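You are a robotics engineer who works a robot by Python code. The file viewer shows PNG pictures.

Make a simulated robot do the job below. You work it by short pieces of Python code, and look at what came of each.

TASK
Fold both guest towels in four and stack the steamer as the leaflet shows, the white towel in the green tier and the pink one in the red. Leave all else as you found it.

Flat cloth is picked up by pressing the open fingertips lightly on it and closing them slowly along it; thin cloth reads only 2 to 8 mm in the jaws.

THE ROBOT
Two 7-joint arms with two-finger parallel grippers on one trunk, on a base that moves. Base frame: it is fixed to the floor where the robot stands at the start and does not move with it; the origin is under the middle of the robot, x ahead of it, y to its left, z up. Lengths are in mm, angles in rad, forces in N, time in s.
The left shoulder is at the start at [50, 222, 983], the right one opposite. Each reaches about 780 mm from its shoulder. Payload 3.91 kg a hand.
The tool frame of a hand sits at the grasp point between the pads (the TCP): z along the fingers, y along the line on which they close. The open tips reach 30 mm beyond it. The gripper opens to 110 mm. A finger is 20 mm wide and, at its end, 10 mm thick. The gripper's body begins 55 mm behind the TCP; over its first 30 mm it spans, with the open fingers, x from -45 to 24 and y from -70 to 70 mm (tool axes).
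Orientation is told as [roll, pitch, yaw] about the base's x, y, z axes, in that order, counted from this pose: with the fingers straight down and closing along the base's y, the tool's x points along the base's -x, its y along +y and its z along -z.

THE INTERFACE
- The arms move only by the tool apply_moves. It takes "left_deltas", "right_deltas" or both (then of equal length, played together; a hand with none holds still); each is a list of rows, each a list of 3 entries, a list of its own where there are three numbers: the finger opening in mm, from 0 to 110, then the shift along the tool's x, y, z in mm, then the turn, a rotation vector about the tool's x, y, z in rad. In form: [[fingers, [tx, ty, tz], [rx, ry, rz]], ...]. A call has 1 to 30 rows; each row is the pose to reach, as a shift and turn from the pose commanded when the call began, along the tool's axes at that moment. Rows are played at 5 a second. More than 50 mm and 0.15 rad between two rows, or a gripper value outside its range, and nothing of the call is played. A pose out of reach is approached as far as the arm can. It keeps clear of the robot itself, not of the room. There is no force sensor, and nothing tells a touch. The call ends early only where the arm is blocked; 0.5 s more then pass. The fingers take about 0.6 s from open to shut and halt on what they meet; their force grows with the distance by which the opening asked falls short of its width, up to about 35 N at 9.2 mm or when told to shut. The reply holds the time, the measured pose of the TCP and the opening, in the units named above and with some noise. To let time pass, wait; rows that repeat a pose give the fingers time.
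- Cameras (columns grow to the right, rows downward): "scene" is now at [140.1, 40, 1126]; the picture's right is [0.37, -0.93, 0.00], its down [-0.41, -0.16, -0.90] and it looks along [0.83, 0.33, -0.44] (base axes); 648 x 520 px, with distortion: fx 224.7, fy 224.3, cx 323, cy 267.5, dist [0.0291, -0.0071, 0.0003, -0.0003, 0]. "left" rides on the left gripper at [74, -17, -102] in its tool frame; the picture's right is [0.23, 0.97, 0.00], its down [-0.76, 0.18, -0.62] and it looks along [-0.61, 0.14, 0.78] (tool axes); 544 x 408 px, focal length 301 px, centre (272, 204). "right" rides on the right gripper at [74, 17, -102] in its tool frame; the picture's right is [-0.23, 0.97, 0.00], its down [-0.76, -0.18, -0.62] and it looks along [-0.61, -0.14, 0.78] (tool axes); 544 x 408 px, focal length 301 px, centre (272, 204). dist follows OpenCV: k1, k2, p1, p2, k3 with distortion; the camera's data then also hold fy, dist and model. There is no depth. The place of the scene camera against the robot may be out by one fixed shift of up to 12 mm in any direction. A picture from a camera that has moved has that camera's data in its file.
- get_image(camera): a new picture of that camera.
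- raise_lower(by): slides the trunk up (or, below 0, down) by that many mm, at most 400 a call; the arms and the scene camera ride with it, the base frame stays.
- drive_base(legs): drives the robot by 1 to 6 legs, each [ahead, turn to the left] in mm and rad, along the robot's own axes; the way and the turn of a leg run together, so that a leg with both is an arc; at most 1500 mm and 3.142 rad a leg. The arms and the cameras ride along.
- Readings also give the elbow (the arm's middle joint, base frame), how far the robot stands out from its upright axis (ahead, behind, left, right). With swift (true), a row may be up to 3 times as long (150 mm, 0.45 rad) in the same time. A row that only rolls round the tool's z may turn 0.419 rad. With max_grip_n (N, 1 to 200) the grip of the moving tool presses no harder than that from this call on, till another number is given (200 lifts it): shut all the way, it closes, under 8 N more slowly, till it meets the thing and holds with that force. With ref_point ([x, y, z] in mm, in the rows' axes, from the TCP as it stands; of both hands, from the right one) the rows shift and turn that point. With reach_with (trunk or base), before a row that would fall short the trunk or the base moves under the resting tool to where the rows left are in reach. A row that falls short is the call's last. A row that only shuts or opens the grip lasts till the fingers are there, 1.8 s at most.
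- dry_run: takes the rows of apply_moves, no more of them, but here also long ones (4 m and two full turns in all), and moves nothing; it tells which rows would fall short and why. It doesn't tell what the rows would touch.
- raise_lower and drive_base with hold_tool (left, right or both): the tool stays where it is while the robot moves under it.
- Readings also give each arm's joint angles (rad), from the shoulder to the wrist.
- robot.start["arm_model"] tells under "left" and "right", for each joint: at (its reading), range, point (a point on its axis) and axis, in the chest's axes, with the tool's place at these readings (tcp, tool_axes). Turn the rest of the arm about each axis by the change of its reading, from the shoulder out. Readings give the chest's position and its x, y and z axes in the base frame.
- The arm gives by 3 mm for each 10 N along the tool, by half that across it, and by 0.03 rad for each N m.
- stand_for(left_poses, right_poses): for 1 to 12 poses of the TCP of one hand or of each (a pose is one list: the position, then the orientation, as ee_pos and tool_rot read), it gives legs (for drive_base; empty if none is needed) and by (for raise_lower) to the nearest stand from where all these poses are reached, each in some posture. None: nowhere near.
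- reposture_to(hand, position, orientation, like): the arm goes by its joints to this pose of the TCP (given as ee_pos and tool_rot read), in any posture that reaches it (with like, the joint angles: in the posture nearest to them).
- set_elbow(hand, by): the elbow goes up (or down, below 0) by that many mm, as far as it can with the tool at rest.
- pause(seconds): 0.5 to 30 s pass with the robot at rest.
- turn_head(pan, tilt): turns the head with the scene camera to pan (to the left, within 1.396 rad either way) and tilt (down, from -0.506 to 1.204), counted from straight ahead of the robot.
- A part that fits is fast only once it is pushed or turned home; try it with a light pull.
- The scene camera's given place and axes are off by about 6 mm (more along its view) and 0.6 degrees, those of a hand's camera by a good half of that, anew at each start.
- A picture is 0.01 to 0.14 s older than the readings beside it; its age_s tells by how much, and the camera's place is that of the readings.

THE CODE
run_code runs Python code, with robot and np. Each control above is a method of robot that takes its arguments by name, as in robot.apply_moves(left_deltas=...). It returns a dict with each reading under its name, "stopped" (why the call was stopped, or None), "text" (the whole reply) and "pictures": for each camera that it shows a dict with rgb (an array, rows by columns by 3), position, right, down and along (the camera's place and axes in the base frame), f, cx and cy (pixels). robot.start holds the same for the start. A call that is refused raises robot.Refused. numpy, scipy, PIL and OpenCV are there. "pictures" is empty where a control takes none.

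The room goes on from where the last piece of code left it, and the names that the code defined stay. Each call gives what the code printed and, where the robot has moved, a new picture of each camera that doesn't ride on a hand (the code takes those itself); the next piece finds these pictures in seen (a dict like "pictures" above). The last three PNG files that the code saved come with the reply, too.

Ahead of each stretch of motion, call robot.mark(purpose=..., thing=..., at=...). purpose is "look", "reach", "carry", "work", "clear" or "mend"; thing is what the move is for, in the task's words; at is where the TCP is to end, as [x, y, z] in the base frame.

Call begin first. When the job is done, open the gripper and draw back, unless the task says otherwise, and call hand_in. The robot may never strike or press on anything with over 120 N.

Request:
begin()

```text
The code runs in /workdir/runs/start0.
time: 0.0
left_ee_pos: [294.0, 175.7, 1105.9]
left_tool_rot: [-0.002, -0.001, 0.004]
left_finger_gap: 109.9
left_joint angles: [2.442, 0.754, -1.52, 1.784, -0.75, 2.011, -1.901]
left_elbow: [199.7, 413.8, 1163.1]
right_ee_pos: [394.0, -90.3, 1099.3]
right_tool_rot: [0.001, -0.001, 0.002]
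right_finger_gap: 110.0
right_joint angles: [2.225, 0.389, -1.456, 1.372, -1.0, 2.011, -1.991]
right_elbow: [268.9, -319.0, 1156.4]
trunk travel left (down, up): [-225.0, 257.0]
robot x, y, heading: [-1.3, -0.7, -0.002]
stands out: [438.0, 293.0, 474.0, 382.0]
chest position: [-0.0, -0.5, 982.5]
chest axes: [[1.0, 0.0, 0.0], [0.0, 1.0, 0.0], [0.0, 0.0, 1.0]]
head pan, tilt: [0.38, 0.461]
at 0 s; pictures: scene
```

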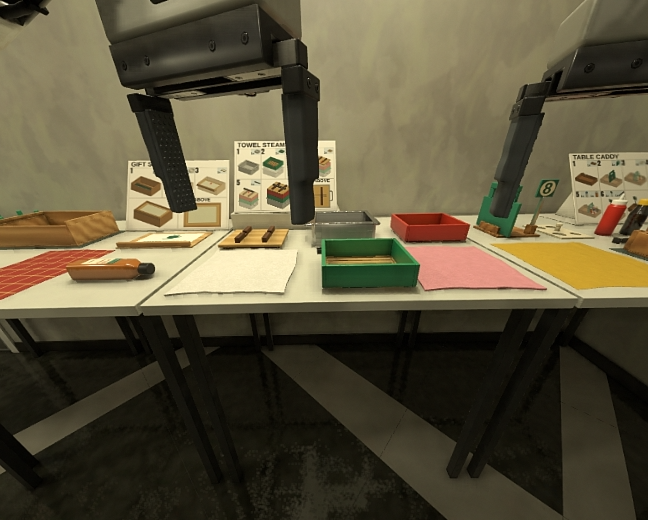

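```python
import json
from PIL import Image
print({k:(v if k not in('pictures','text') else None) for k,v in robot.start.items()})
p=robot.start['pictures']['scene']
print({k:v for k,v in p.items() if k!='rgb'})
def save(p,name,scale=1,crop=None):
    im=Image.fromarray(np.asarray(p['rgb']).astype(np.uint8))
    if crop: im=im.crop(crop)
    if scale!=1: im=im.resize((int(im.width*scale),int(im.height*scale)),Image.LANCZOS)
    im.save(name)
save(p,'a.png',4,(200,120,480,310))
r=robot.get_image(camera='left'); print(r.keys()); L=r['pictures']['left']; save(L,'l.png',2)
r=robot.get_image(camera='right'); R=r['pictures']['right']; save(R,'r.png',2)
print({k:v for k,v in L.items() if k!='rgb'})
```

```text
{'stopped': None, 'text': None, 'time': 0.0, 'left_ee_pos': [294.0, 175.7, 1105.9], 'left_tool_rot': [-0.002, -0.001, 0.004], 'left_finger_gap': 109.9, 'left_joint angles': [2.442, 0.754, -1.52, 1.784, -0.75, 2.011, -1.901], 'left_elbow': [199.7, 413.8, 1163.1], 'right_ee_pos': [394.0, -90.3, 1099.3], 'right_tool_rot': [0.001, -0.001, 0.002], 'right_finger_gap': 110.0, 'right_joint angles': [2.225, 0.389, -1.456, 1.372, -1.0, 2.011, -1.991], 'right_elbow': [268.9, -319.0, 1156.4], 'trunk travel left (down, up)': [-225.0, 257.0], 'robot x, y, heading': [-1.3, -0.7, -0.002], 'stands out': [438.0, 293.0, 474.0, 382.0], 'chest position': [-0.0, -0.5, 982.5], 'chest axes': [[1.0, 0.0, 0.0], [0.0, 1.0, 0.0], [0.0, 0.0, 1.0]], 'head pan, tilt': [0.38, 0.461], 'pictures': None, 'arm_model': {'left': {'at': [2.44119, 0.75451, -1.51966, 1.78303, -0.74997, 2.00992, -1.89997], 'range': [[-1.15192, 2.96706], [-0.40143, 2.56563], [-2.56563, 2.56563], [0.03491, 2.51327], [-2.86234, 2.86234], [-2.00713, 2.00713], [-3.00197, 3.00197]], 'point': [[50.0, 157.8, 0.0], [50.0, 222.2, 0.0], [91.9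, 283.4, 49.7], [197.8, 411.5, 176.9], [235.7, 343.0, 229.4], [293.3, 175.4, 312.9], [293.3, 175.4, 257.9]], 'axis': [[0.0, -1.0, 0.0], [-0.7646, 0.0, 0.6445], [-0.4696, -0.685, -0.5571], [0.7862, -0.0372, -0.6169], [-0.2939, 0.8556, -0.4262], [0.9458, 0.3247, -0.0004], [0.0, 0.0012, 1.0]], 'slides': [False, False, False, False, False, False, False], 'tcp': [293.3, 175.2, 122.9], 'tool_axes': [[-1.0, -0.0015, 0.0], [-0.0015, 1.0, -0.0012], [0.0, -0.0012, -1.0]]}, 'right': {'at': [2.2246, 0.38886, -1.45613, 1.37113, -1.00077, 2.00992, -1.99212], 'range': [[-1.15192, 2.96706], [-0.40143, 2.56563], [-2.56563, 2.56563], [0.03491, 2.51327], [-2.86234, 2.86234], [-2.00713, 2.00713], [-3.00197, 3.00197]], 'point': [[50.0, -157.8, 0.0], [50.0, -222.2, 0.0], [115.6, -256.1, 50.3], [273.2, -316.7, 173.9], [320.8, -251.6, 222.8], [393.4, -89.9, 306.1], [393.4, -89.9, 251.1]], 'axis': [[0.0, -1.0, 0.0], [0.6082, 0.0, -0.7938], [0.7345, -0.3791, 0.5628], [-0.6386, -0.1058, 0.7622], [0.3705, 0.8258, 0.4251], [-0.9124, 0.4093, 0.0002], [-0.0002, 0.0, -1.0]], 'slides': [False, False, False, False, False, False, False], 'tcp': [393.3, -89.9, 116.1], 'tool_axes': [[-1.0, 0.0003, 0.0002], [0.0003, 1.0, 0.0], [-0.0002, 0.0, -1.0]]}}}
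{'position': array([ 140.1,   40. , 1126. ]), 'right': array([ 0.3707, -0.9288,  0.    ]), 'down': array([-0.4127, -0.1647, -0.8959]), 'along': array([ 0.832 ,  0.3321, -0.4443]), 'f': 224.7, 'cx': 323.0, 'cy': 267.5, 'fy': 224.3, 'dist': array([ 0.0291, -0.0071,  0.0003, -0.0003,  0.    ]), 'model': 'radial', 'age_s': 0.031}
dict_keys(['stopped', 'text', 'taken', 'pictures'])
{'position': array([ 219.5,  158.4, 1206.8]), 'right': array([-0.2273,  0.9738, -0.0032]), 'down': array([0.7617, 0.1799, 0.6224]), 'along': array([ 0.6067,  0.139 , -0.7827]), 'f': 301.2, 'cx': 272.0, 'cy': 204.0, 'age_s': 0.024}
at 0 s; pictures: a.png, l.png, r.png
```

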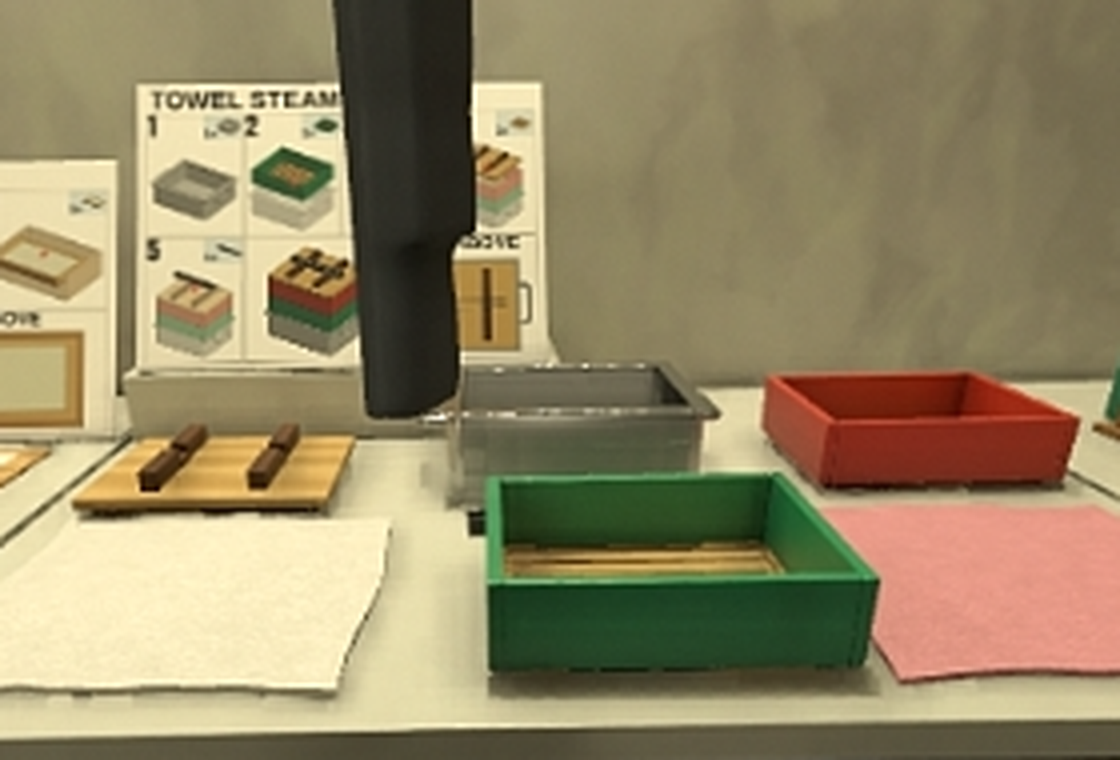

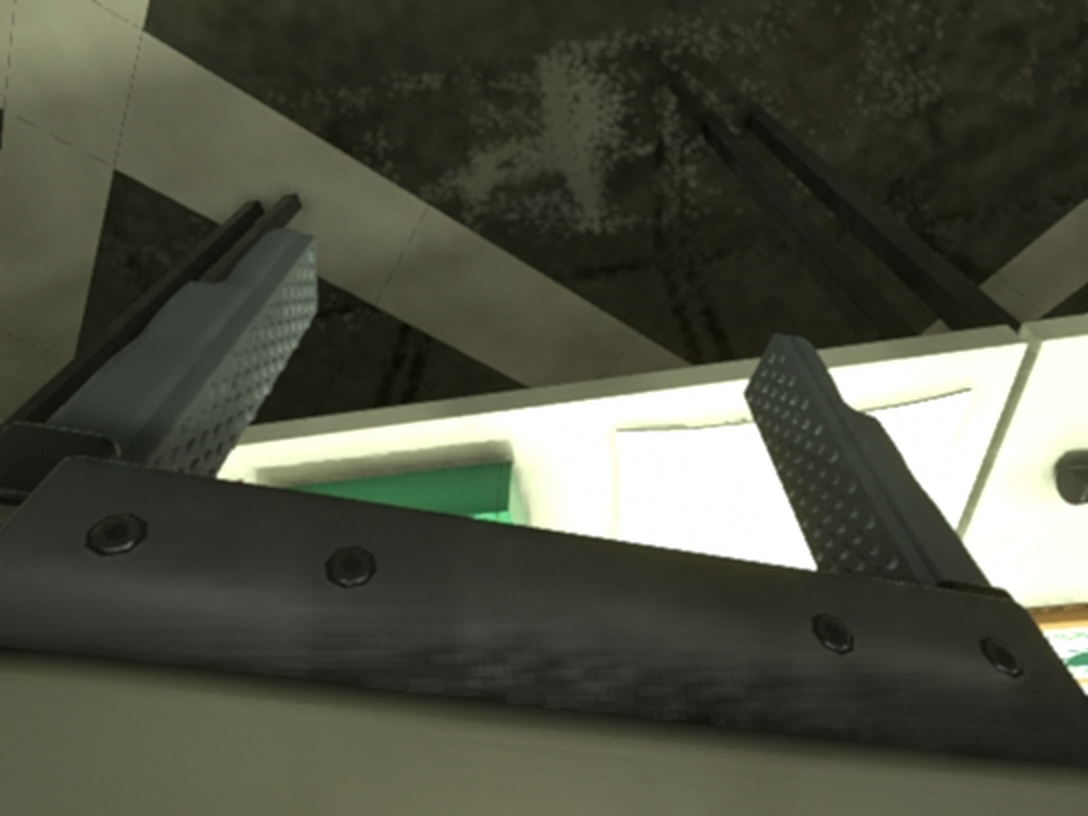

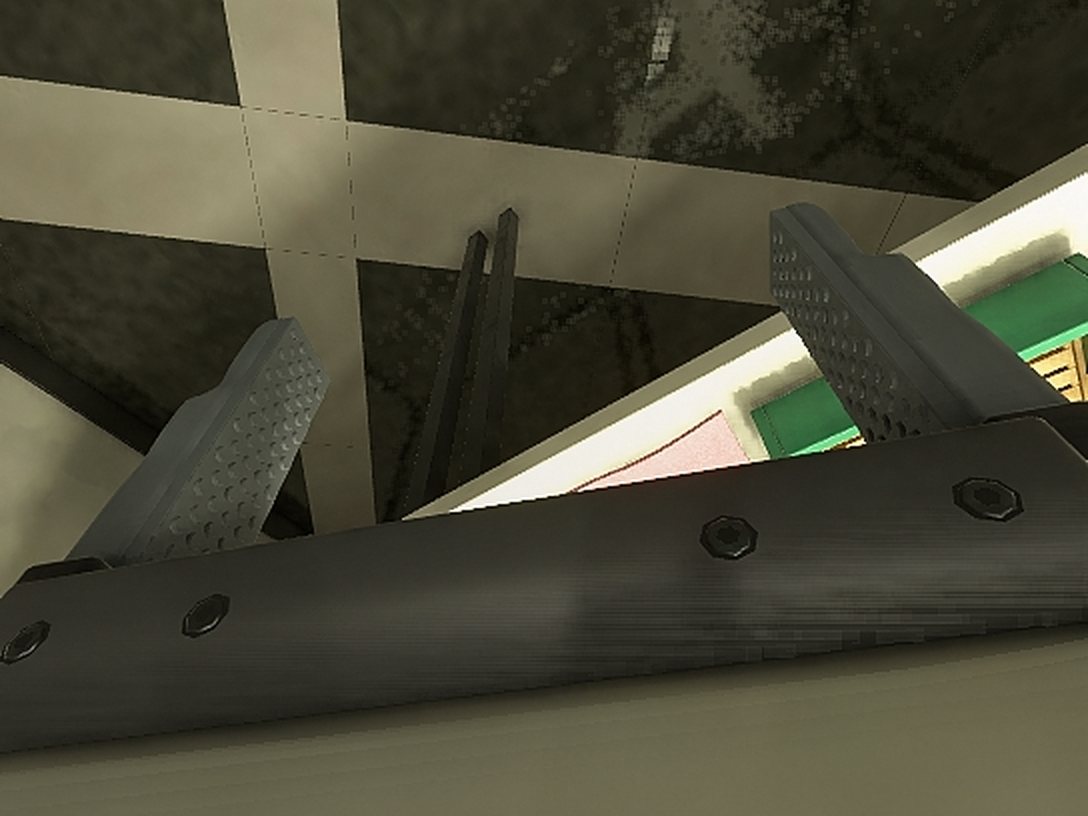

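```python
import cv2
from scipy.spatial.transform import Rotation as Rot
np.set_printoptions(precision=1,suppress=True,linewidth=150)
def ray(p,u,v):
    if 'dist' in p and p['dist'] is not None:
        K=np.array([[p['f'],0,p['cx']],[0,p.get('fy',p['f']),p['cy']],[0,0,1]])
        x,y=cv2.undistortPoints(np.array([[[u,v]]],float),K,np.array(p['dist'],float))[0,0]
    else:
        x=(u-p['cx'])/p['f'];y=(v-p['cy'])/p['f']
    d=np.array(p['right'])*x+np.array(p['down'])*y+np.array(p['along'])
    return np.array(p['position'],float),d/np.linalg.norm(d)
def onz(p,u,v,z):
    o,d=ray(p,u,v); return o+d*(z-o[2])/d[2]
def tri(*obs):
    A=np.zeros((3,3));b=np.zeros(3);rs=[]
    for p,u,v in obs:
        o,d=ray(p,u,v);M=np.eye(3)-np.outer(d,d);A+=M;b+=M@o;rs.append((o,M))
    X=np.linalg.solve(A,b)
    return X,np.array([np.linalg.norm(M@(X-o)) for o,M in rs])
def proj(p,X):
    X=np.atleast_2d(X)-np.array(p['position'])
    c=np.stack([X@np.array(p['right']),X@np.array(p['down']),X@np.array(p['along'])],1)
    x=c[:,0]/c[:,2];y=c[:,1]/c[:,2]
    if 'dist' in p:
        k1,k2,p1,p2,k3=p['dist'];r2=x*x+y*y;s=1+k1*r2+k2*r2**2+k3*r2**3
        x,y=x*s+2*p1*x*y+p2*(r2+2*x*x),y*s+p1*(r2+2*y*y)+2*p2*x*y
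    return np.stack([x*p['f']+p['cx'],y*p.get('fy',p['f'])+p['cy']],1)
S0=p
print(tri((S0,284,292.5),(L,308.5,215)))
print(tri((S0,322.5,287),(L,255.5,230.5)))
print(tri((S0,425,290),(R,361,205)))
print(tri((S0,164,294.5),(L,485,194.5)))
print(tri((S0,139,307),(L,513,171)))
save(S0,'a.png',3,(0,120,330,330));save(S0,'b.png',3,(318,120,648,330))
```

```text
(array([505.6, 281.6, 849.7]), array([1.1, 1.1]))
(array([553. , 207. , 854.1]), array([1., 1.]))
(array([610.7, -10.3, 864.4]), array([0.7, 0.7]))
(array([407.5, 527.5, 846.2]), array([1.3, 1.3]))
(array([367.7, 553.3, 832.7]), array([1.8, 1.8]))
at 0 s; pictures: a.png, b.png
```

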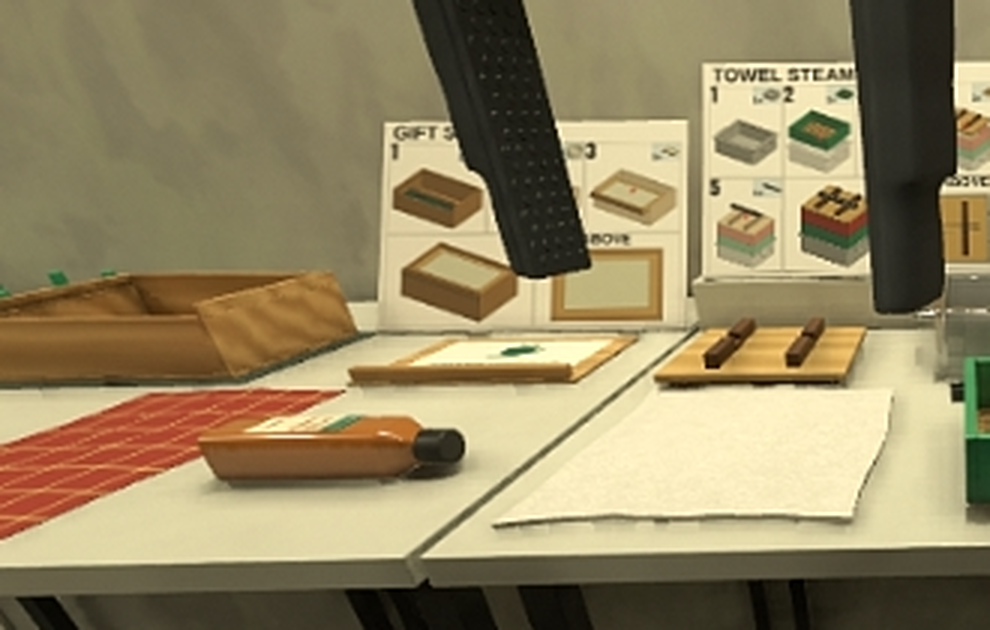

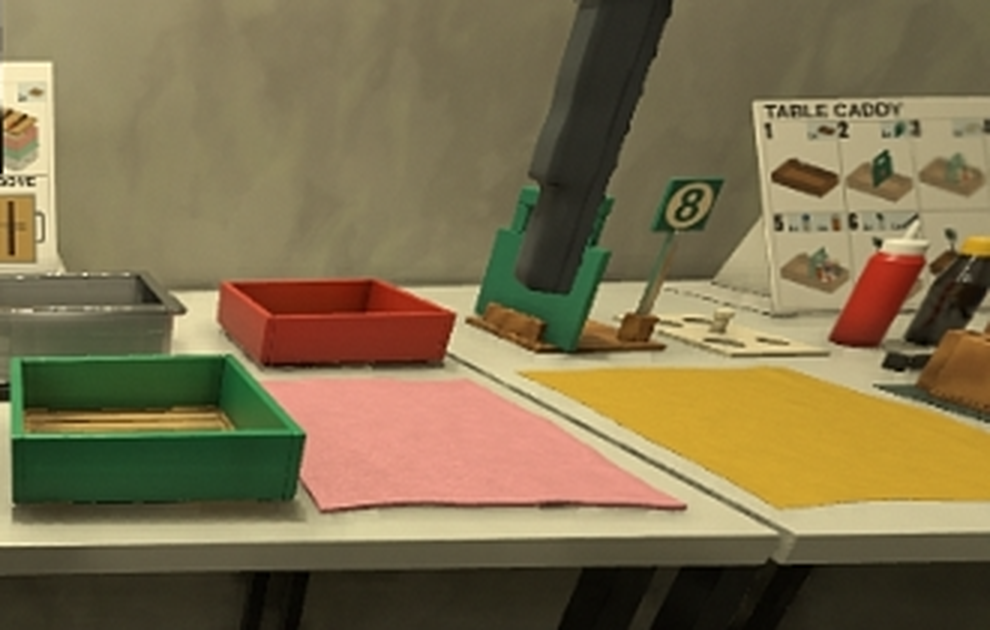

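```python
from PIL import ImageDraw
def topview(p,z,cx,cy,yaw,hx,hy,s=1.0,grid=50,name=None):
    # image up = +u (ahead), image left = +v
    H=int(2*hx*s);W=int(2*hy*s)
    uu=hx-(np.arange(H)+.5)/s; vv=hy-(np.arange(W)+.5)/s
    U,V=np.meshgrid(uu,vv,indexing='ij')
    c,sn=np.cos(yaw),np.sin(yaw)
    X=np.stack([cx+c*U-sn*V,cy+sn*U+c*V,np.full_like(U,z)],-1).reshape(-1,3)
    q=proj(p,X).reshape(H,W,2).astype(np.float32)
    im=cv2.remap(np.asarray(p['rgb']).astype(np.uint8),q[...,0],q[...,1],cv2.INTER_CUBIC)
    im=Image.fromarray(im)
    if name: im.save(name)
    return im
for nm,(u,v) in dict(tl=(139,307),tr=(578,298),w1=(164,294.5),w2=(284,292.5),w3=(297.5,250),w4=(219,249.5),p1=(425,290),p2=(546.5,289),p3=(476,246.5),g1=(322.5,287),g2=(417,286.5),r1=(406.5,241.5),r2=(466,241),l1=(219,248),l2=(282,248),l3=(288,230),l4=(232,230)).items():
    print(nm,onz(S0,u,v,850))
topview(S0,850,750,280,0.38,400,600,1,name='a.png')
```

```text
tl [353.  524.2 850. ]
tr [ 722.7 -312.4  850. ]
w1 [402.9 521.7 850. ]
w2 [506.3 280.9 850. ]
w3 [746.1 371.9 850. ]
w4 [654.2 611.9 850. ]
p1 [635.7 -13.6 850. ]
p2 [ 743.5 -267.6  850. ]
p3 [ 995.7 -172.4  850. ]
g1 [560.5 209.1 850. ]
g2 [645.4   3.6 850. ]
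r1 [963.6  45.9 850. ]
r2 [1045.8 -150.1  850. ]
l1 [664.7 622.  850. ]
l2 [742.8 428.3 850. ]
l3 [929.8 512.  850. ]
l4 [842.4 725.7 850. ]
at 0 s; pictures: a.png
```

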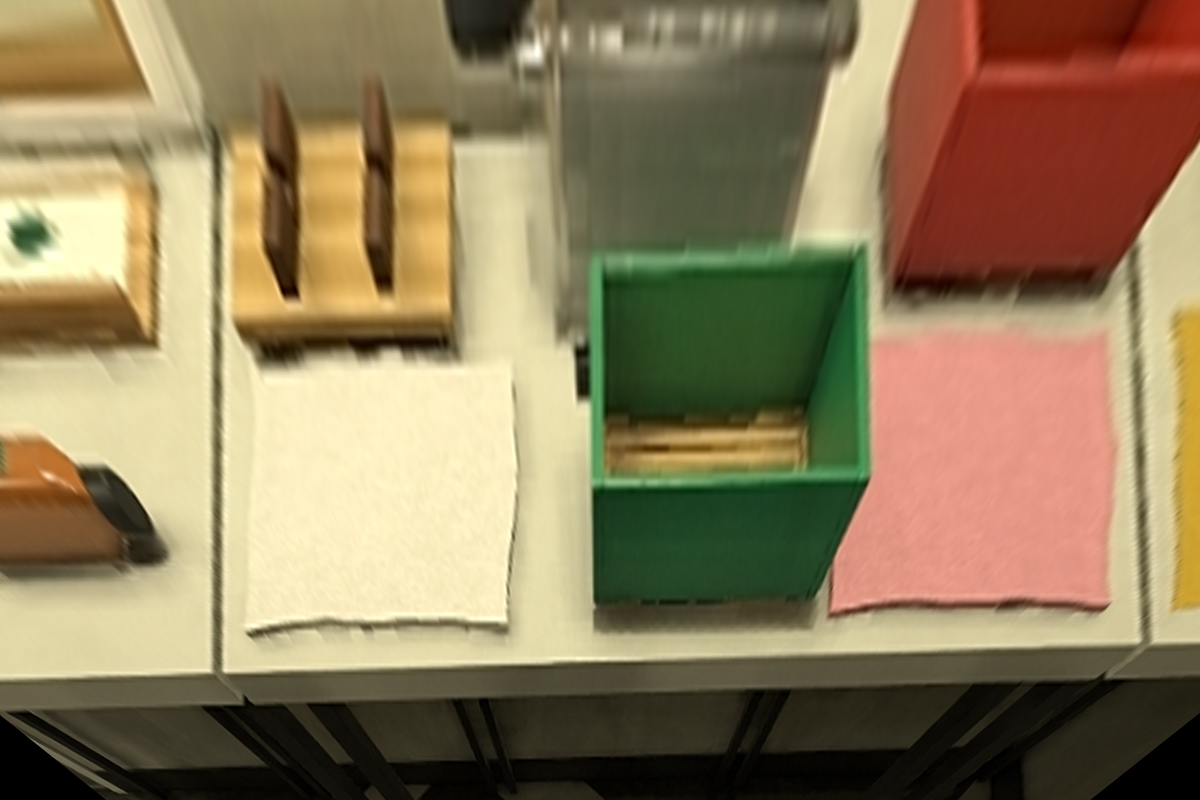

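```python
robot.mark(purpose='look',thing='towels and steamer',at=[394,-90,1300])
r=robot.raise_lower(by=200); print(r['text'])
r=robot.turn_head(pan=0.0,tilt=0.85); print(r['text'])
```

```text
time: 3.0
left_ee_pos: [294.0, 175.5, 1305.2]
left_tool_rot: [-0.002, -0.001, 0.004]
left_finger_gap: 109.9
left_joint angles: [2.44, 0.756, -1.52, 1.784, -0.75, 2.009, -1.901]
left_elbow: [198.6, 410.0, 1359.0]
right_ee_pos: [392.8, -89.2, 1298.2]
right_tool_rot: [0.001, -0.001, 0.002]
right_finger_gap: 110.0
right_joint angles: [2.224, 0.391, -1.456, 1.375, -1.002, 2.009, -1.991]
right_elbow: [271.3, -314.9, 1355.5]
trunk travel left (down, up): [-425.0, 57.0]
robot x, y, heading: [-1.3, -0.7, -0.002]
stands out: [438.0, 293.0, 474.0, 383.0]
chest position: [-0.5, -0.6, 1182.1]
chest axes: [[1.0, 0.0, -0.0001], [0.0, 1.0, 0.0], [0.0001, 0.0, 1.0]]
head pan, tilt: [0.38, 0.461]
time: 4.3
left_ee_pos: [294.1, 174.5, 1306.3]
left_tool_rot: [-0.002, -0.001, 0.004]
left_finger_gap: 109.9
left_joint angles: [2.44, 0.754, -1.52, 1.782, -0.75, 2.011, -1.901]
left_elbow: [196.2, 412.4, 1356.7]
right_ee_pos: [392.6, -91.6, 1299.8]
right_tool_rot: [0.001, -0.001, 0.002]
right_finger_gap: 110.0
right_joint angles: [2.225, 0.389, -1.456, 1.372, -1.0, 2.011, -1.991]
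right_elbow: [275.2, -317.5, 1355.7]
trunk travel left (down, up): [-425.0, 57.0]
robot x, y, heading: [-1.3, -0.7, -0.002]
stands out: [438.0, 293.0, 474.0, 382.0]
chest position: [-0.6, -0.6, 1182.1]
chest axes: [[1.0, 0.0, 0.0], [0.0, 1.0, 0.0], [0.0, 0.0, 1.0]]
head pan, tilt: [0.0, 0.852]
at 4 s; pictures: scene
```

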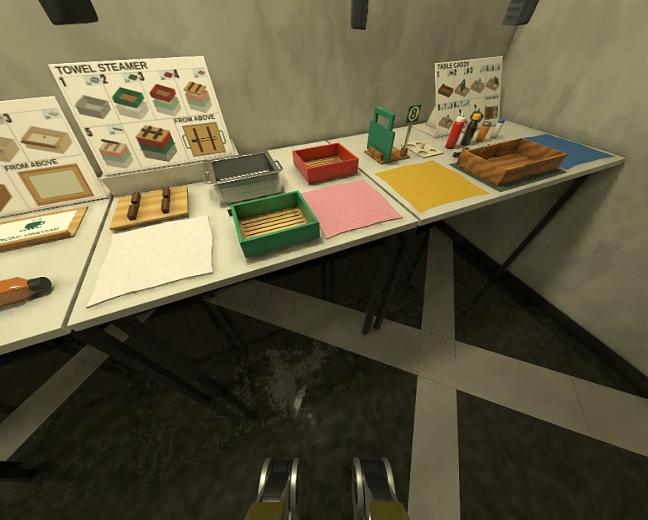

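```python
S1=seen['scene']
print({k:v for k,v in S1.items() if k!='rgb'})
save(S1,'a.png',6,(40,45,250,195))
save(S1,'b.png',4,(70,130,430,330))
for a,b in [((164,294.5),(86,307)),((284,292.5),(213,273)),((297.5,250),(208,215.5)),((546.5,289),(402.5,217.5)),((425,290),(326,238)),((139,307),(68,326)),((578,298),(419,220))]:
    print(tri((S0,*a),(S1,*b)))
for z in (0,100,200,300,400,500,600,700): print(z,onz(S1,280,458,z),onz(S1,372,458,z),onz(S1,265,502,z))
```

```text
{'position': array([ 129.9,   -0. , 1286.6]), 'right': array([-0., -1.,  0.]), 'down': array([-0.8,  0. , -0.7]), 'along': array([ 0.7, -0. , -0.8]), 'f': 224.7, 'cx': 323.0, 'cy': 267.5, 'fy': 224.3, 'dist': array([ 0., -0.,  0., -0.,  0.]), 'model': 'radial', 'age_s': 0.029}
(array([394.2, 509.1, 857.9]), array([1.6, 1.6]))
(array([474.7, 260.7, 873.7]), array([0.5, 0.5]))
(array([716.7, 356.6, 863.4]), array([0.7, 0.7]))
(array([ 692.6, -241. ,  873.6]), array([0.6, 0.6]))
(array([609.8,  -9.8, 864.8]), array([1.1, 1.1]))
(array([353.2, 525.4, 849.4]), array([0.3, 0.3]))
(array([ 690.9, -292.6,  865.4]), array([0.6, 0.6]))
0 [161.7 185.5   0. ] [ 161.4 -212.     0. ] [ 32.4 227.3   0. ]
100 [159.2 171.1 100. ] [ 159.  -195.5  100. ] [ 40.  209.6 100. ]
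200 [156.7 156.7 200. ] [ 156.5 -179.   200. ] [ 47.5 192.  200. ]
300 [154.3 142.2 300. ] [ 154.1 -162.6  300. ] [ 55.1 174.3 300. ]
400 [151.8 127.8 400. ] [ 151.6 -146.1  400. ] [ 62.7 156.6 400. ]
500 [149.3 113.4 500. ] [ 149.2 -129.6  500. ] [ 70.3 139.  500. ]
600 [146.9  99.  600. ] [ 146.7 -113.1  600. ] [ 77.9 121.3 600. ]
700 [144.4  84.6 700. ] [144.3 -96.6 700. ] [ 85.4 103.6 700. ]
at 4 s; pictures: a.png, b.png
```

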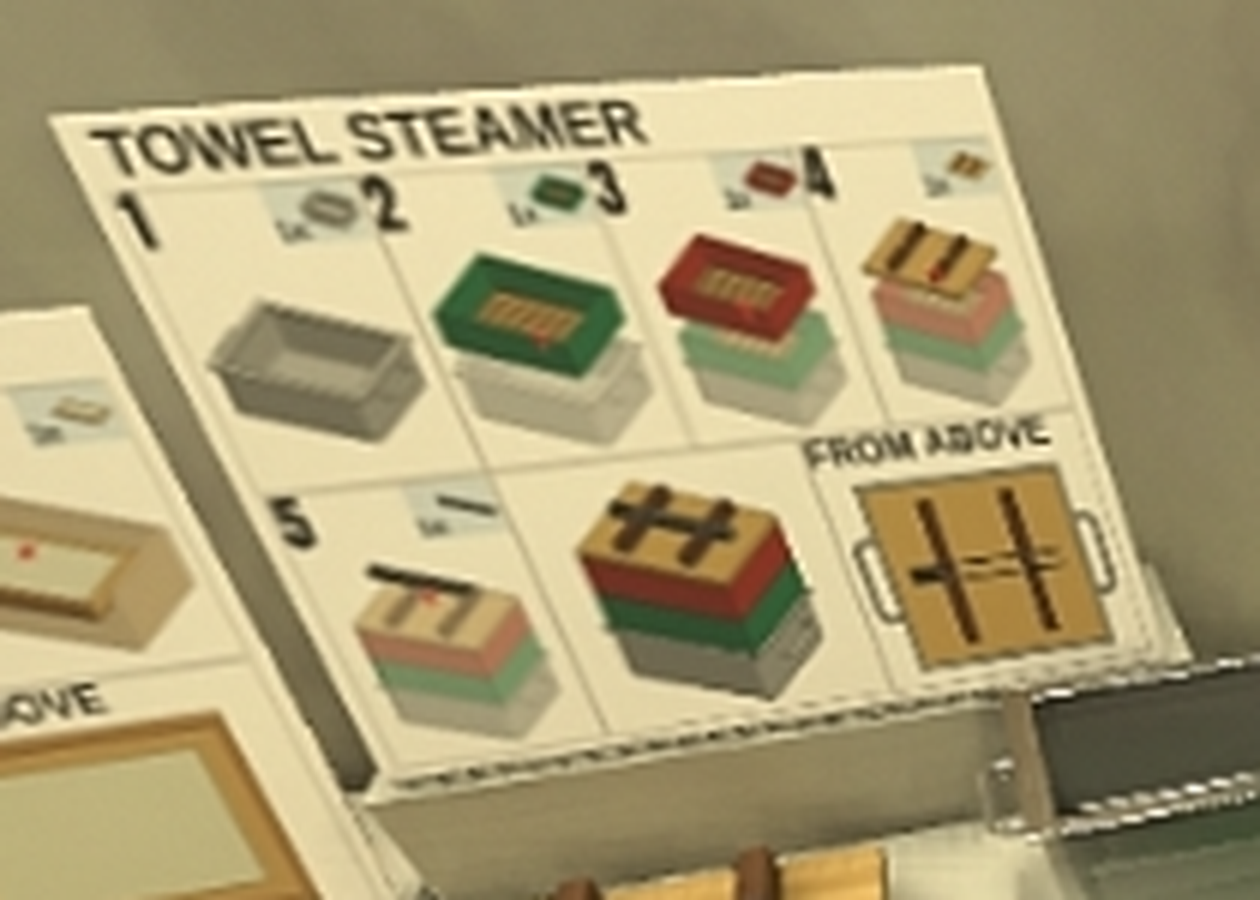

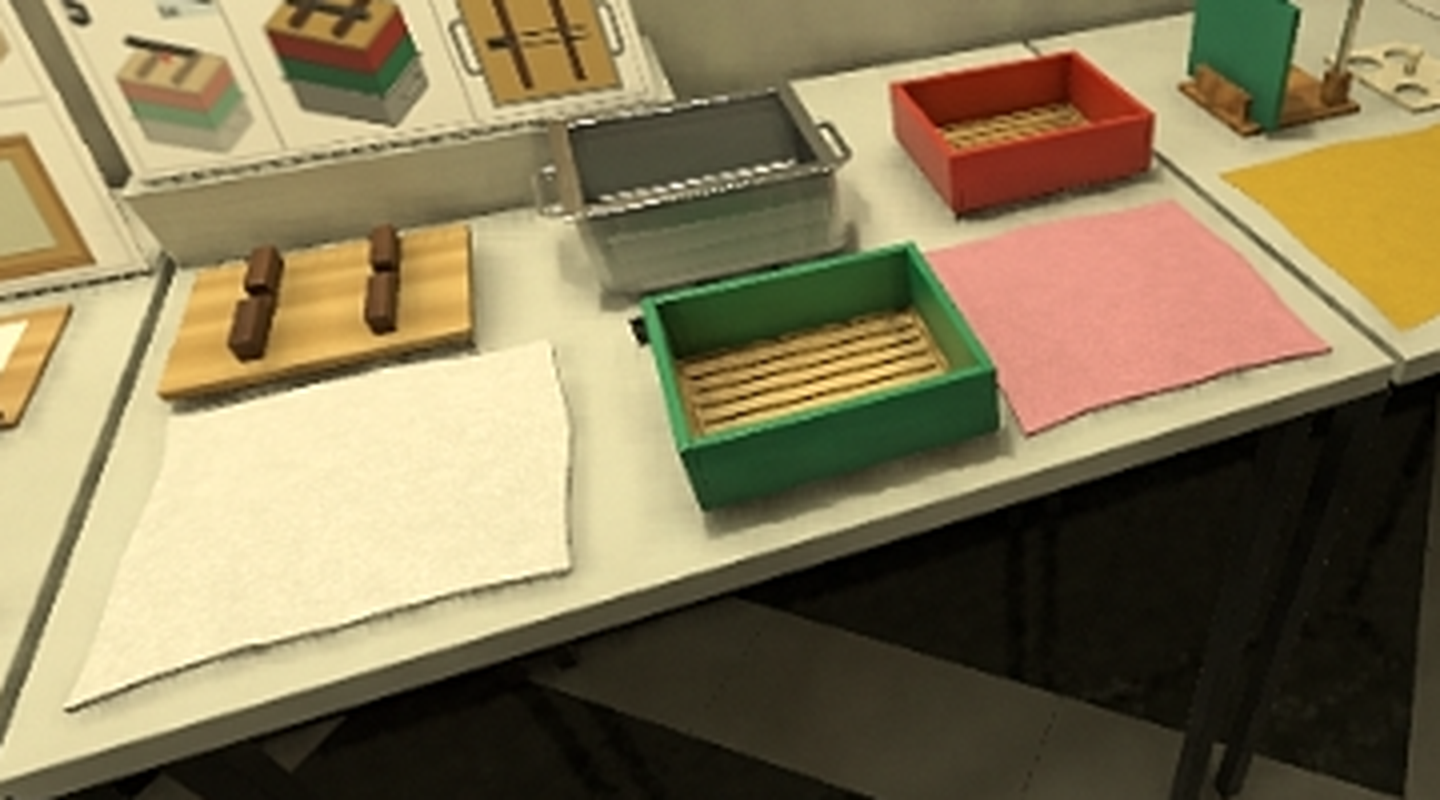

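```python
np.set_printoptions(precision=3,suppress=True,linewidth=150)
for z in (850,860,870):
    a=onz(S1,68,326,z);b=onz(S1,419,220,z);d=a-b;yaw=np.arctan2(-d[0],d[1]);c=(a+b)/2
    print(z,a,b,np.linalg.norm(d),yaw,c)
z=862
a=onz(S1,68,326,z);b=onz(S1,419,220,z);d=a-b;YAW=np.arctan2(-d[0],d[1]);ORG=(a+b)/2;ORG[2]=0
def Rz(a): return Rot.from_euler('z',a).as_matrix()
def toT(X): return (np.asarray(X,float)-ORG)@Rz(YAW)
def toB(X): return np.asarray(X,float)@Rz(YAW).T+ORG
for nm,(u,v) in dict(w1=(86,307),w2=(213,273),w3=(208,215.5),w4=(111,235),p1=(326,238),p2=(402.5,217.5),p3=(363,180),g1=(246,257),g2=(319.5,237),r1=(309,184),r2=(358,172),l1=(111,230),l2=(188,216),l3=(187.5,187),pot1=(221,204),pot2=(282,192),bar=(229,213)).items():
    print(nm,toT(onz(S1,u,v,z)).round())
print('legs',[toT(onz(S1,u,v,0)).round() for u,v in [(245,415),(365,333),(377,329)]])
print('robot',toT([0,0,0]))
```

```text
850 [352.692 524.771 850.   ] [ 711.875 -302.849  850.   ] 902.2020503969267 0.40946522486758546 [532.283 110.961 850.   ]
860 [347.589 512.752 860.   ] [ 698.545 -295.913  860.   ] 881.5377798885224 0.4094652248675856 [523.067 108.419 860.   ]
870 [342.486 500.732 870.   ] [ 685.216 -288.976  870.   ] 860.8735093801182 0.40946522486758563 [513.851 105.878 870.   ]
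w1 [ 38. 417. 862.]
w2 [ 30. 162. 862.]
w3 [281. 151. 862.]
w4 [289. 407. 862.]
p1 [  38. -144.  862.]
p2 [  31. -401.  862.]
p3 [ 284. -407.  862.]
g1 [ 53.  78. 862.]
g2 [  50. -129.  862.]
r1 [ 339. -209.  862.]
r2 [ 348. -421.  862.]
l1 [314. 410. 862.]
l2 [302. 208. 862.]
l3 [488. 202. 862.]
pot1 [331. 106. 862.]
pot2 [ 324. -100.  862.]
bar [269.  90. 862.]
legs [array([-81., 324.,   0.]), array([  47., -415.,    0.]), array([  41., -496.,    0.])]
robot [-521.098  108.519    0.   ]
at 4 s; pictures: none, as the robot has not moved
```

```python
from scipy.optimize import least_squares
AM=robot.start['arm_model']
R0=np.diag([-1.,1,-1])
def fk(side,q,full=False):
    m=AM[side];R=np.eye(3);t=np.zeros(3);pts=[]
    for i in range(7):
        a=np.array(m['axis'][i]);a/=np.linalg.norm(a);pt=np.array(m['point'][i]);pts.append(R@pt+t)
        Ri=Rot.from_rotvec(a*(q[i]-m['at'][i])).as_matrix()
        t=t+R@(pt-Ri@pt);R=R@Ri
    P=R@np.array(m['tcp'])+t; RR=R@np.array(m['tool_axes']).T
    return (P,RR,pts) if full else (P,RR)
def ik(side,P,R,q0=None,w=2.0):
    m=AM[side];lo,hi=np.array(m['range']).T
    q0=np.clip(np.array(m['at']) if q0 is None else np.array(q0),lo+.02,hi-.02)
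    def f(q):
        p_,r_=fk(side,q)
        return np.r_[p_-P,300*Rot.from_matrix(r_@R.T).as_rotvec(),w*(q-q0)]
    s=least_squares(f,q0,bounds=(lo+.01,hi-.01),max_nfev=80)
    return s.x,np.linalg.norm(s.fun[:6])
def ori(yaw=0,tu=0,tv=0):
    # in table frame; tu>0: fingers point toward +u ; tv>0: fingers point toward +v
    return Rot.from_euler('y',-tu).as_matrix()@Rot.from_euler('x',tv).as_matrix()@Rz(yaw)@R0
def test(side,PT,RT,st,q0=None):
    u,v,h,zc=st
    P=Rz(-h)@(np.array(PT,float)-[u,v,zc]);R=Rz(-h)@RT
    q,e=ik(side,P,R,q0)
    return q,e
q0=[1.3,0.6,-1.2,0.8,-0.5,1.4,-1.0]
h=np.pi/2
for st in [(-250,0,0.35,1182),(-230,30,0.35,1150),(-250,100,0.25,1150)]:
    print(st)
    for side,PT,RT in [('left',(255,390,892),ori(-h)),('right',(255,172,892),ori(h)),('left',(60,395,900),ori(-h,.7)),('right',(60,180,900),ori(h,.7)),('left',(160,395,1010),ori(-h,.4)),('right',(160,180,1010),ori(h,.4)),('left',(100,385,895),ori(0)),('left',(100,180,900),ori(0,0,.7))]:
        q,e=test(side,PT,RT,st,q0);print(side,PT,q.round(2),round(e,1))
```

```text
(-250, 0, 0.35, 1182)
left (255, 390, 892) [ 1.53  0.24 -2.03  0.65 -1.21  1.26  1.58] 0.1
right (255, 172, 892) [ 1.13  0.01 -1.08  0.97  0.94 -1.68 -0.41] 0.1
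left (60, 395, 900) [ 1.16  1.34 -1.64  2.18  0.65 -0.7  -0.69] 0.1
right (60, 180, 900) [ 1.11 -0.1  -1.7   1.77  0.52 -2.    0.54] 0.1
left (160, 395, 1010) [ 1.29  0.91 -1.19  1.77 -1.89  1.4   2.03] 0.1
right (160, 180, 1010) [ 1.67  0.1  -1.66  1.64  1.28 -1.61  0.32] 0.1
left (100, 385, 895) [ 1.43  0.86 -1.69  1.67 -1.69  1.35 -2.66] 0.0
left (100, 180, 900) [ 1.66 -0.09 -2.12  1.6  -1.67  1.69 -1.81] 0.0
(-230, 30, 0.35, 1150)
left (255, 390, 892) [ 1.65  0.34 -2.04  0.98 -1.25  1.26  1.79] 0.1
right (255, 172, 892) [ 1.31  0.22 -1.39  1.26  1.29 -1.6  -0.21] 0.1
left (60, 395, 900) [ 1.16  1.38 -1.58  2.35  0.65 -0.83 -0.63] 0.1
right (60, 180, 900) [ 1.35 -0.1  -1.8   1.96  0.82 -2.    0.8 ] 0.1
left (160, 395, 1010) [ 1.34  0.92 -1.16  1.9  -1.85  1.49  2.14] 0.1
right (160, 180, 1010) [ 1.93  0.15 -1.81  1.81  1.5  -1.48  0.42] 0.1
left (100, 385, 895) [ 1.45  0.89 -1.63  1.84 -1.69  1.44 -2.54] 0.0
left (100, 180, 900) [ 1.71 -0.13 -2.04  1.67 -1.59  1.77 -1.74] 0.0
(-250, 100, 0.25, 1150)
left (255, 390, 892) [ 1.68  0.36 -2.04  1.1  -1.28  1.24  1.99] 0.1
right (255, 172, 892) [ 1.98 -0.02 -2.56  1.29 -0.71  0.89  2.58] 0.1
left (60, 395, 900) [ 1.1   1.27 -1.57  2.47  0.47 -1.07 -0.36] 0.1
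right (60, 180, 900) [ 1.32  0.06 -1.81  2.15  0.71 -2.    0.71] 0.1
left (160, 395, 1010) [ 1.27  0.86 -1.08  2.   -1.94  1.61  2.35] 0.1
right (160, 180, 1010) [ 1.98  0.27 -1.86  1.92  1.5  -1.39  0.32] 0.1
left (100, 385, 895) [ 1.45  0.85 -1.64  1.93 -1.7   1.45 -2.3 ] 0.0
left (100, 180, 900) [ 1.68 -0.25 -2.02  1.48 -1.51  1.8  -1.71] 0.0
at 4 s; pictures: none, as the robot has not moved
```

```python
tg=toB([-250,20,0]);a=np.arctan2(tg[1]+.7,tg[0]+1.3);d=np.hypot(tg[0]+1.3,tg[1]+.7)
legs=[[float(d*a/np.sin(a)),float(2*a)],[0,float(YAW+0.35-2*a)]];print(tg,legs)
robot.mark(purpose='reach',thing='white towel',at=[float(x) for x in toB([255,280,1100])])
r=robot.drive_base(legs=legs);print(r['text'])
```

```text
[283.928  26.728   0.   ] [[286.98306122058324, 0.19173368838035063], [0, 0.5677315364872347]]
time: 8.0
left_ee_pos: [382.9, 354.9, 1305.3]
left_tool_rot: [0.001, 0.003, 0.748]
left_finger_gap: 109.9
left_joint angles: [2.44, 0.756, -1.518, 1.784, -0.75, 2.011, -1.901]
left_elbow: [151.4, 462.8, 1358.5]
right_ee_pos: [636.5, 227.8, 1299.4]
right_tool_rot: [0.0, 0.0, 0.745]
right_finger_gap: 110.0
right_joint angles: [2.224, 0.389, -1.456, 1.37, -1.002, 2.012, -1.993]
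right_elbow: [702.5, -20.1, 1356.3]
trunk travel left (down, up): [-425.0, 58.0]
robot x, y, heading: [287.6, 30.2, 0.748]
stands out: [439.0, 293.0, 474.0, 382.0]
chest position: [286.3, 26.6, 1182.3]
chest axes: [[0.7336, 0.6796, 0.0], [-0.6796, 0.7336, 0.0003], [0.0002, -0.0002, 1.0]]
head pan, tilt: [0.0, 0.852]
at 8 s; pictures: scene
```

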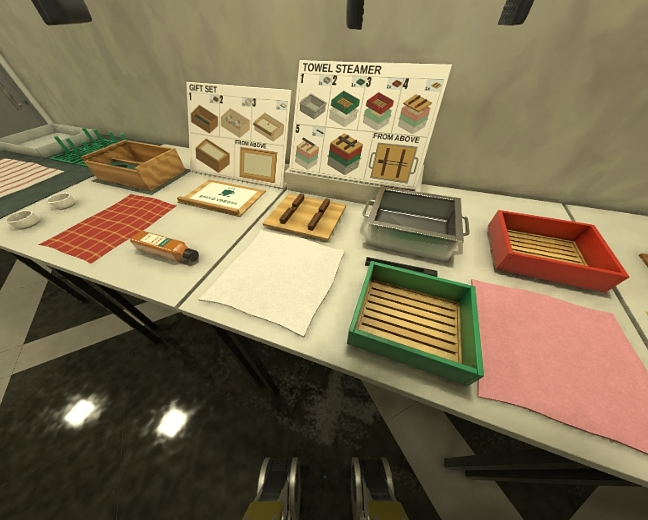

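```python
def grab(cam,n=4):
    ps=[robot.get_image(camera=cam)['pictures'][cam] for i in range(n)]
    p=dict(ps[-1]);p['rgb']=np.mean([np.asarray(x['rgb'],float) for x in ps],0)
    for k in('position','right','down','along'): p[k]=np.mean([x[k] for x in ps],0)
    p['spread']=np.std([x['position'] for x in ps],0)
    return p
S2=grab('scene',6);print({k:v for k,v in S2.items() if k!='rgb'})
save(S2,'a.png',7,(280,55,460,205))
save(S2,'b.png',5,(185,180,405,360))
save(S2,'c.png',4,(340,175,648,460))
L2=grab('left');R2=grab('right')
```

```text
{'position': array([ 382. ,  115. , 1286.6]), 'right': array([ 0.679, -0.734, -0.   ]), 'down': array([-0.552, -0.51 , -0.659]), 'along': array([ 0.484,  0.448, -0.752]), 'f': 224.7, 'cx': 323.0, 'cy': 267.5, 'fy': 224.3, 'dist': array([ 0.029, -0.007,  0.   , -0.   ,  0.   ]), 'model': 'radial', 'age_s': 0.031, 'spread': array([0., 0., 0.])}
at 8 s; pictures: a.png, b.png, c.png
```

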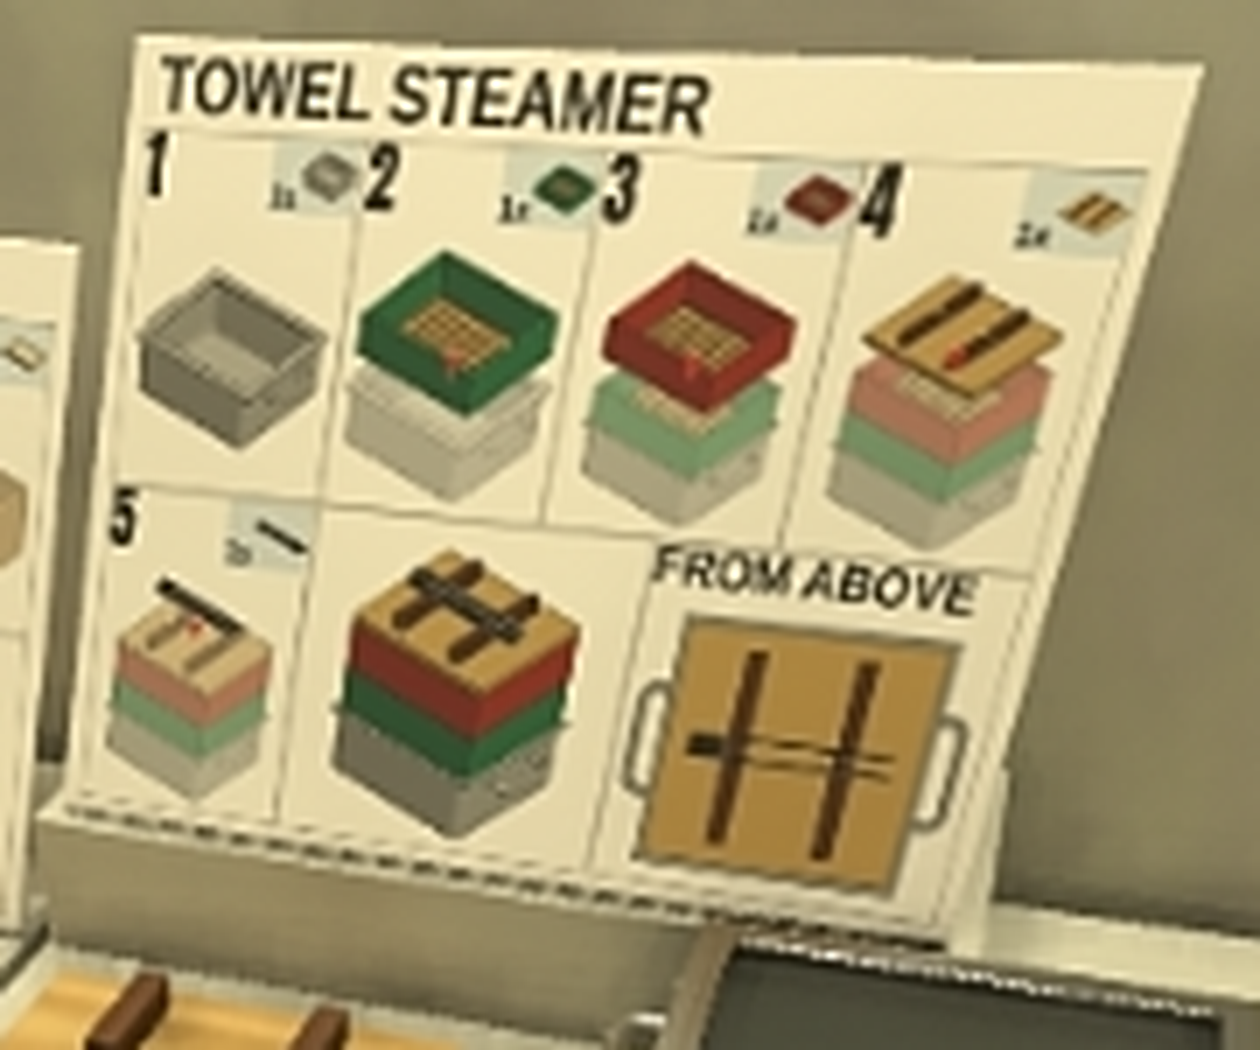

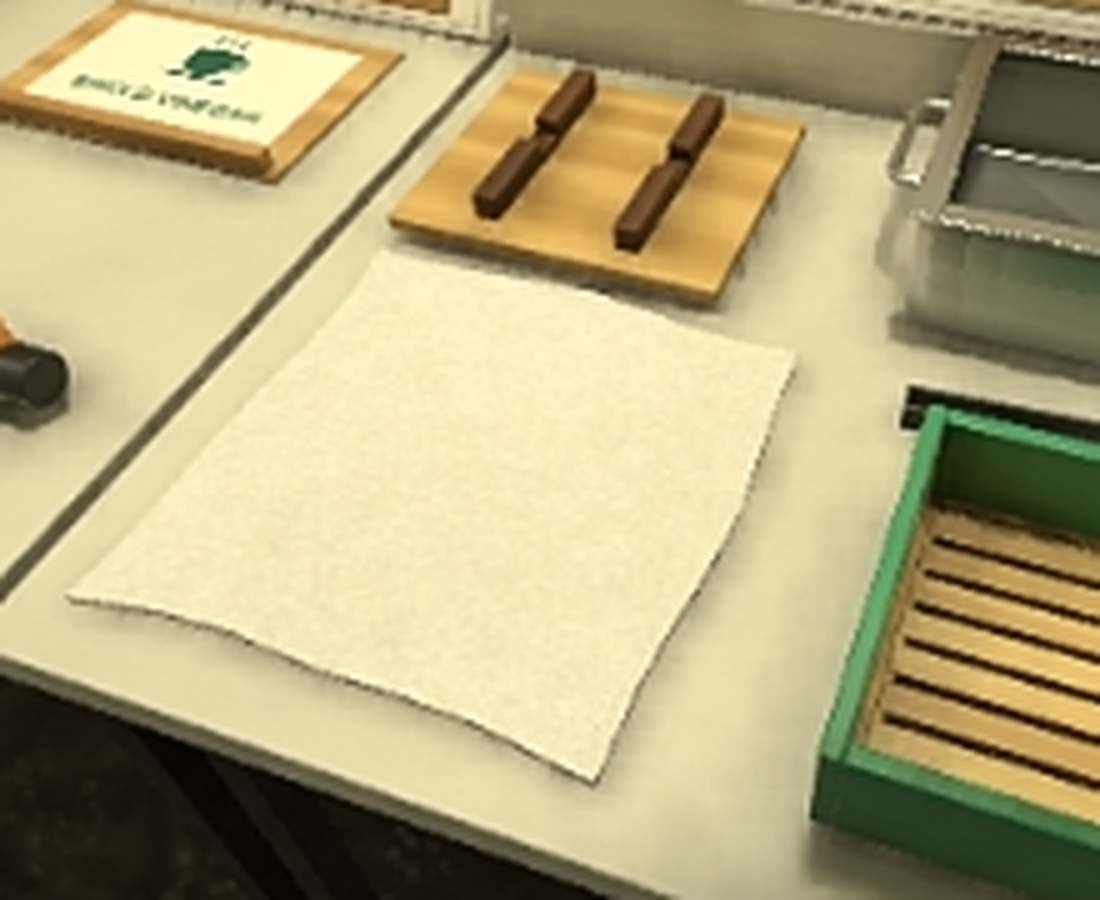

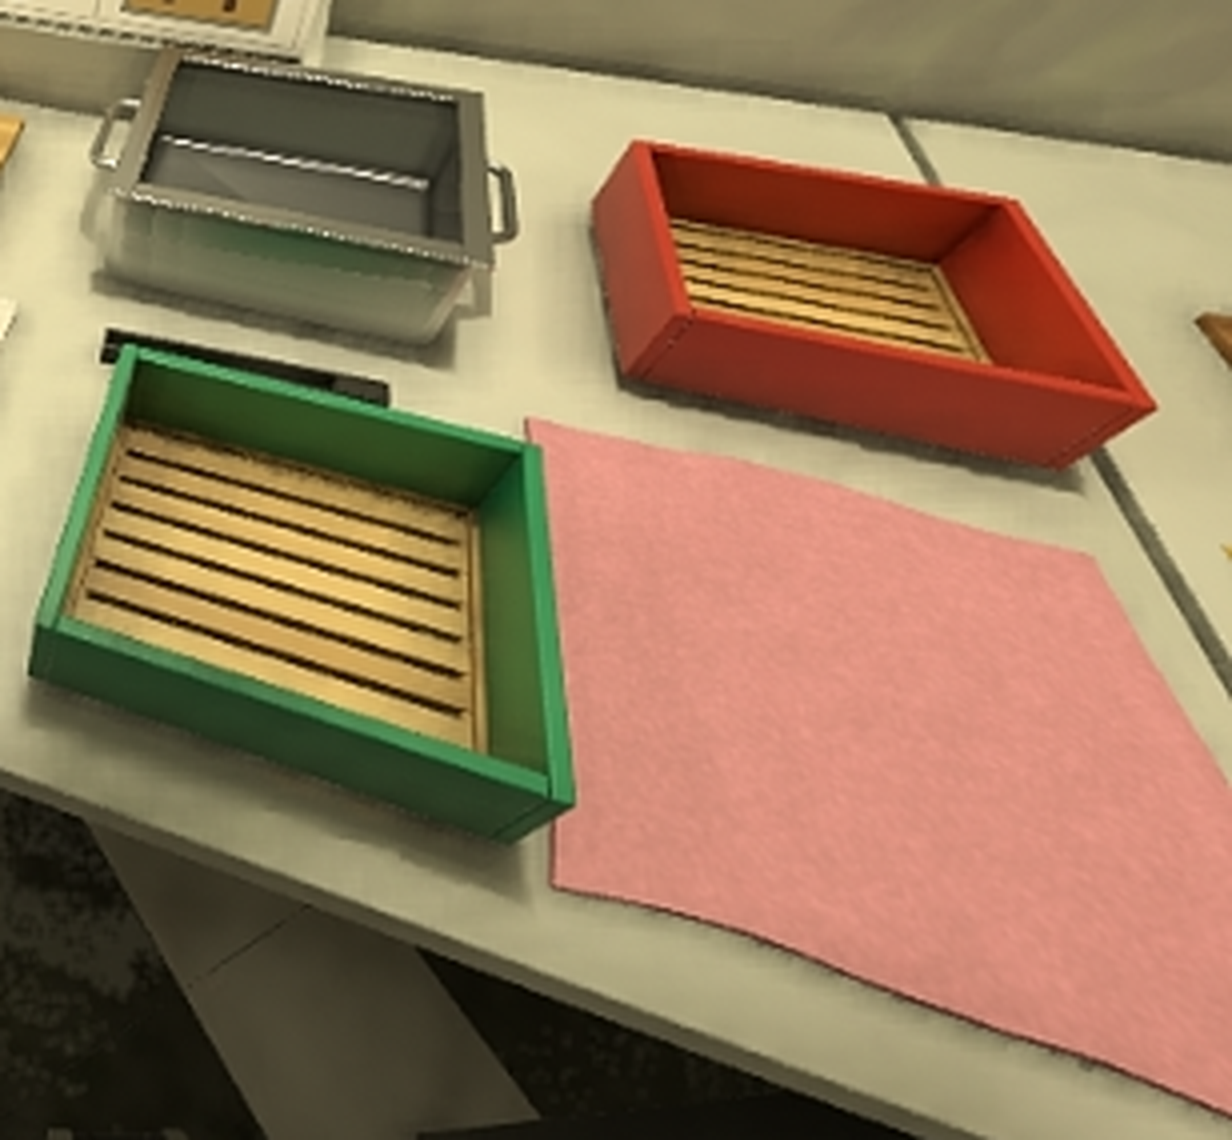

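```python
def P_(p,org,s): return lambda x,y:(p,org[0]+x/s,org[1]+y/s)
s0=P_(S0,(200,120),4);s1=P_(S1,(70,130),4);s2b=P_(S2,(185,180),5);s2c=P_(S2,(340,175),4)
OBS=dict(
 wNL=[s1(66,708),s2b(68,597),(S0,165,295),(L,485,194.5)],
 wNR=[s0(338,688),s1(570,570),s2b(597,780),(L,308.5,215)],
 wFR=[s0(390,519),s1(554,343),s2b(797,353)],
 pNL=[s0(900,681),s1(1029,434),s2c(553,884),(R,361,205)],
 pFR=[s0(1092,506),s1(1171,201),s2c(1092,555)],
 gNLt=[s0(486,580),s1(682,450),s2c(35,625)],
 gNRt=[s0(880,577),s1(996,370),s2c(575,803)],
 gFRt=[s0(781,474),s1(914,242),s2c(540,446)],
 gFLt=[s0(486,476),s1(640,298),s2c(124,345)],
 gNLb=[s0(489,670),s1(702,511),s2c(29,674),(L,255.5,230.5)],
 rNLt=[s0(829,422),s1(951,156),s2c(686,315)],
 rNRt=[s0(1079,416),s1(1156,116),s2c(1157,406)],
 rFLt=[s0(765,375),s1(891,81),s2c(634,142)],
 rFRt=[s0(978,372),s1(1074,52),s2c(1017,200)],
 lNL=[s0(74,503),s1(160,393),s2b(389,218)],
 lNR=[s0(326,503),s1(473,338),s2b(716,295)],
 lFR=[s0(354,436),s1(470,226),s2b(805,126)],
 kNR=[s0(720,412),s1(838,168),s2c(493,262)],
 kFR=[s0(668,364),s1(790,88),s2c(484,93)],
)
for k,o in OBS.items():
    X,e=tri(*o);print(k,toT(X).round(1),e.round(1))
save(L2,'l.png',2);save(R2,'r.png',2)
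```

```text
wNL [ 51.7 422.9 852.4] [3.5 1.4 1.6 4.7]
wNR [ 47.5 164.2 853.4] [3.  4.8 2.1 3.4]
wFR [314.6 153.7 846.3] [3.2 5.6 2.6]
pNL [  42.6 -148.6  858. ] [0.6 2.4 4.3 3.8]
pFR [ 303.3 -421.5  857. ] [1.2 7.7 7.1]
gNLt [ 55.2  78.6 915.3] [2.5 3.1 1.4]
gNRt [  53.7 -131.4  915.1] [1.9 4.9 3.2]
gFRt [ 237.3 -137.3  910.3] [1.7 4.5 3. ]
gFLt [238.   75.5 911.1] [1.4 2.9 1.9]
gNLb [ 60.1  78.8 857.6] [1.  3.5 2.7 3.8]
rNLt [ 359.9 -217.3  913.6] [1.3 6.4 5.6]
rNRt [ 360.1 -427.4  914.9] [2.4 8.1 5.8]
rFLt [ 543.1 -219.2  910.7] [1.9 5.3 3.8]
rFRt [ 540.  -431.2  912.2] [4.8 9.7 6.7]
lNL [336.7 417.5 857.1] [2.6 2.5 1.4]
lNR [339.9 210.1 851.1] [3.7 6.4 2.9]
lFR [509.  203.5 859.7] [2.6 5.3 2.9]
kNR [ 359.1 -116.6  923.1] [6.7 9.1 4.6]
kFR [ 556.8 -119.7  918.5] [3.2 9.4 6.3]
at 8 s; pictures: l.png, r.png
```

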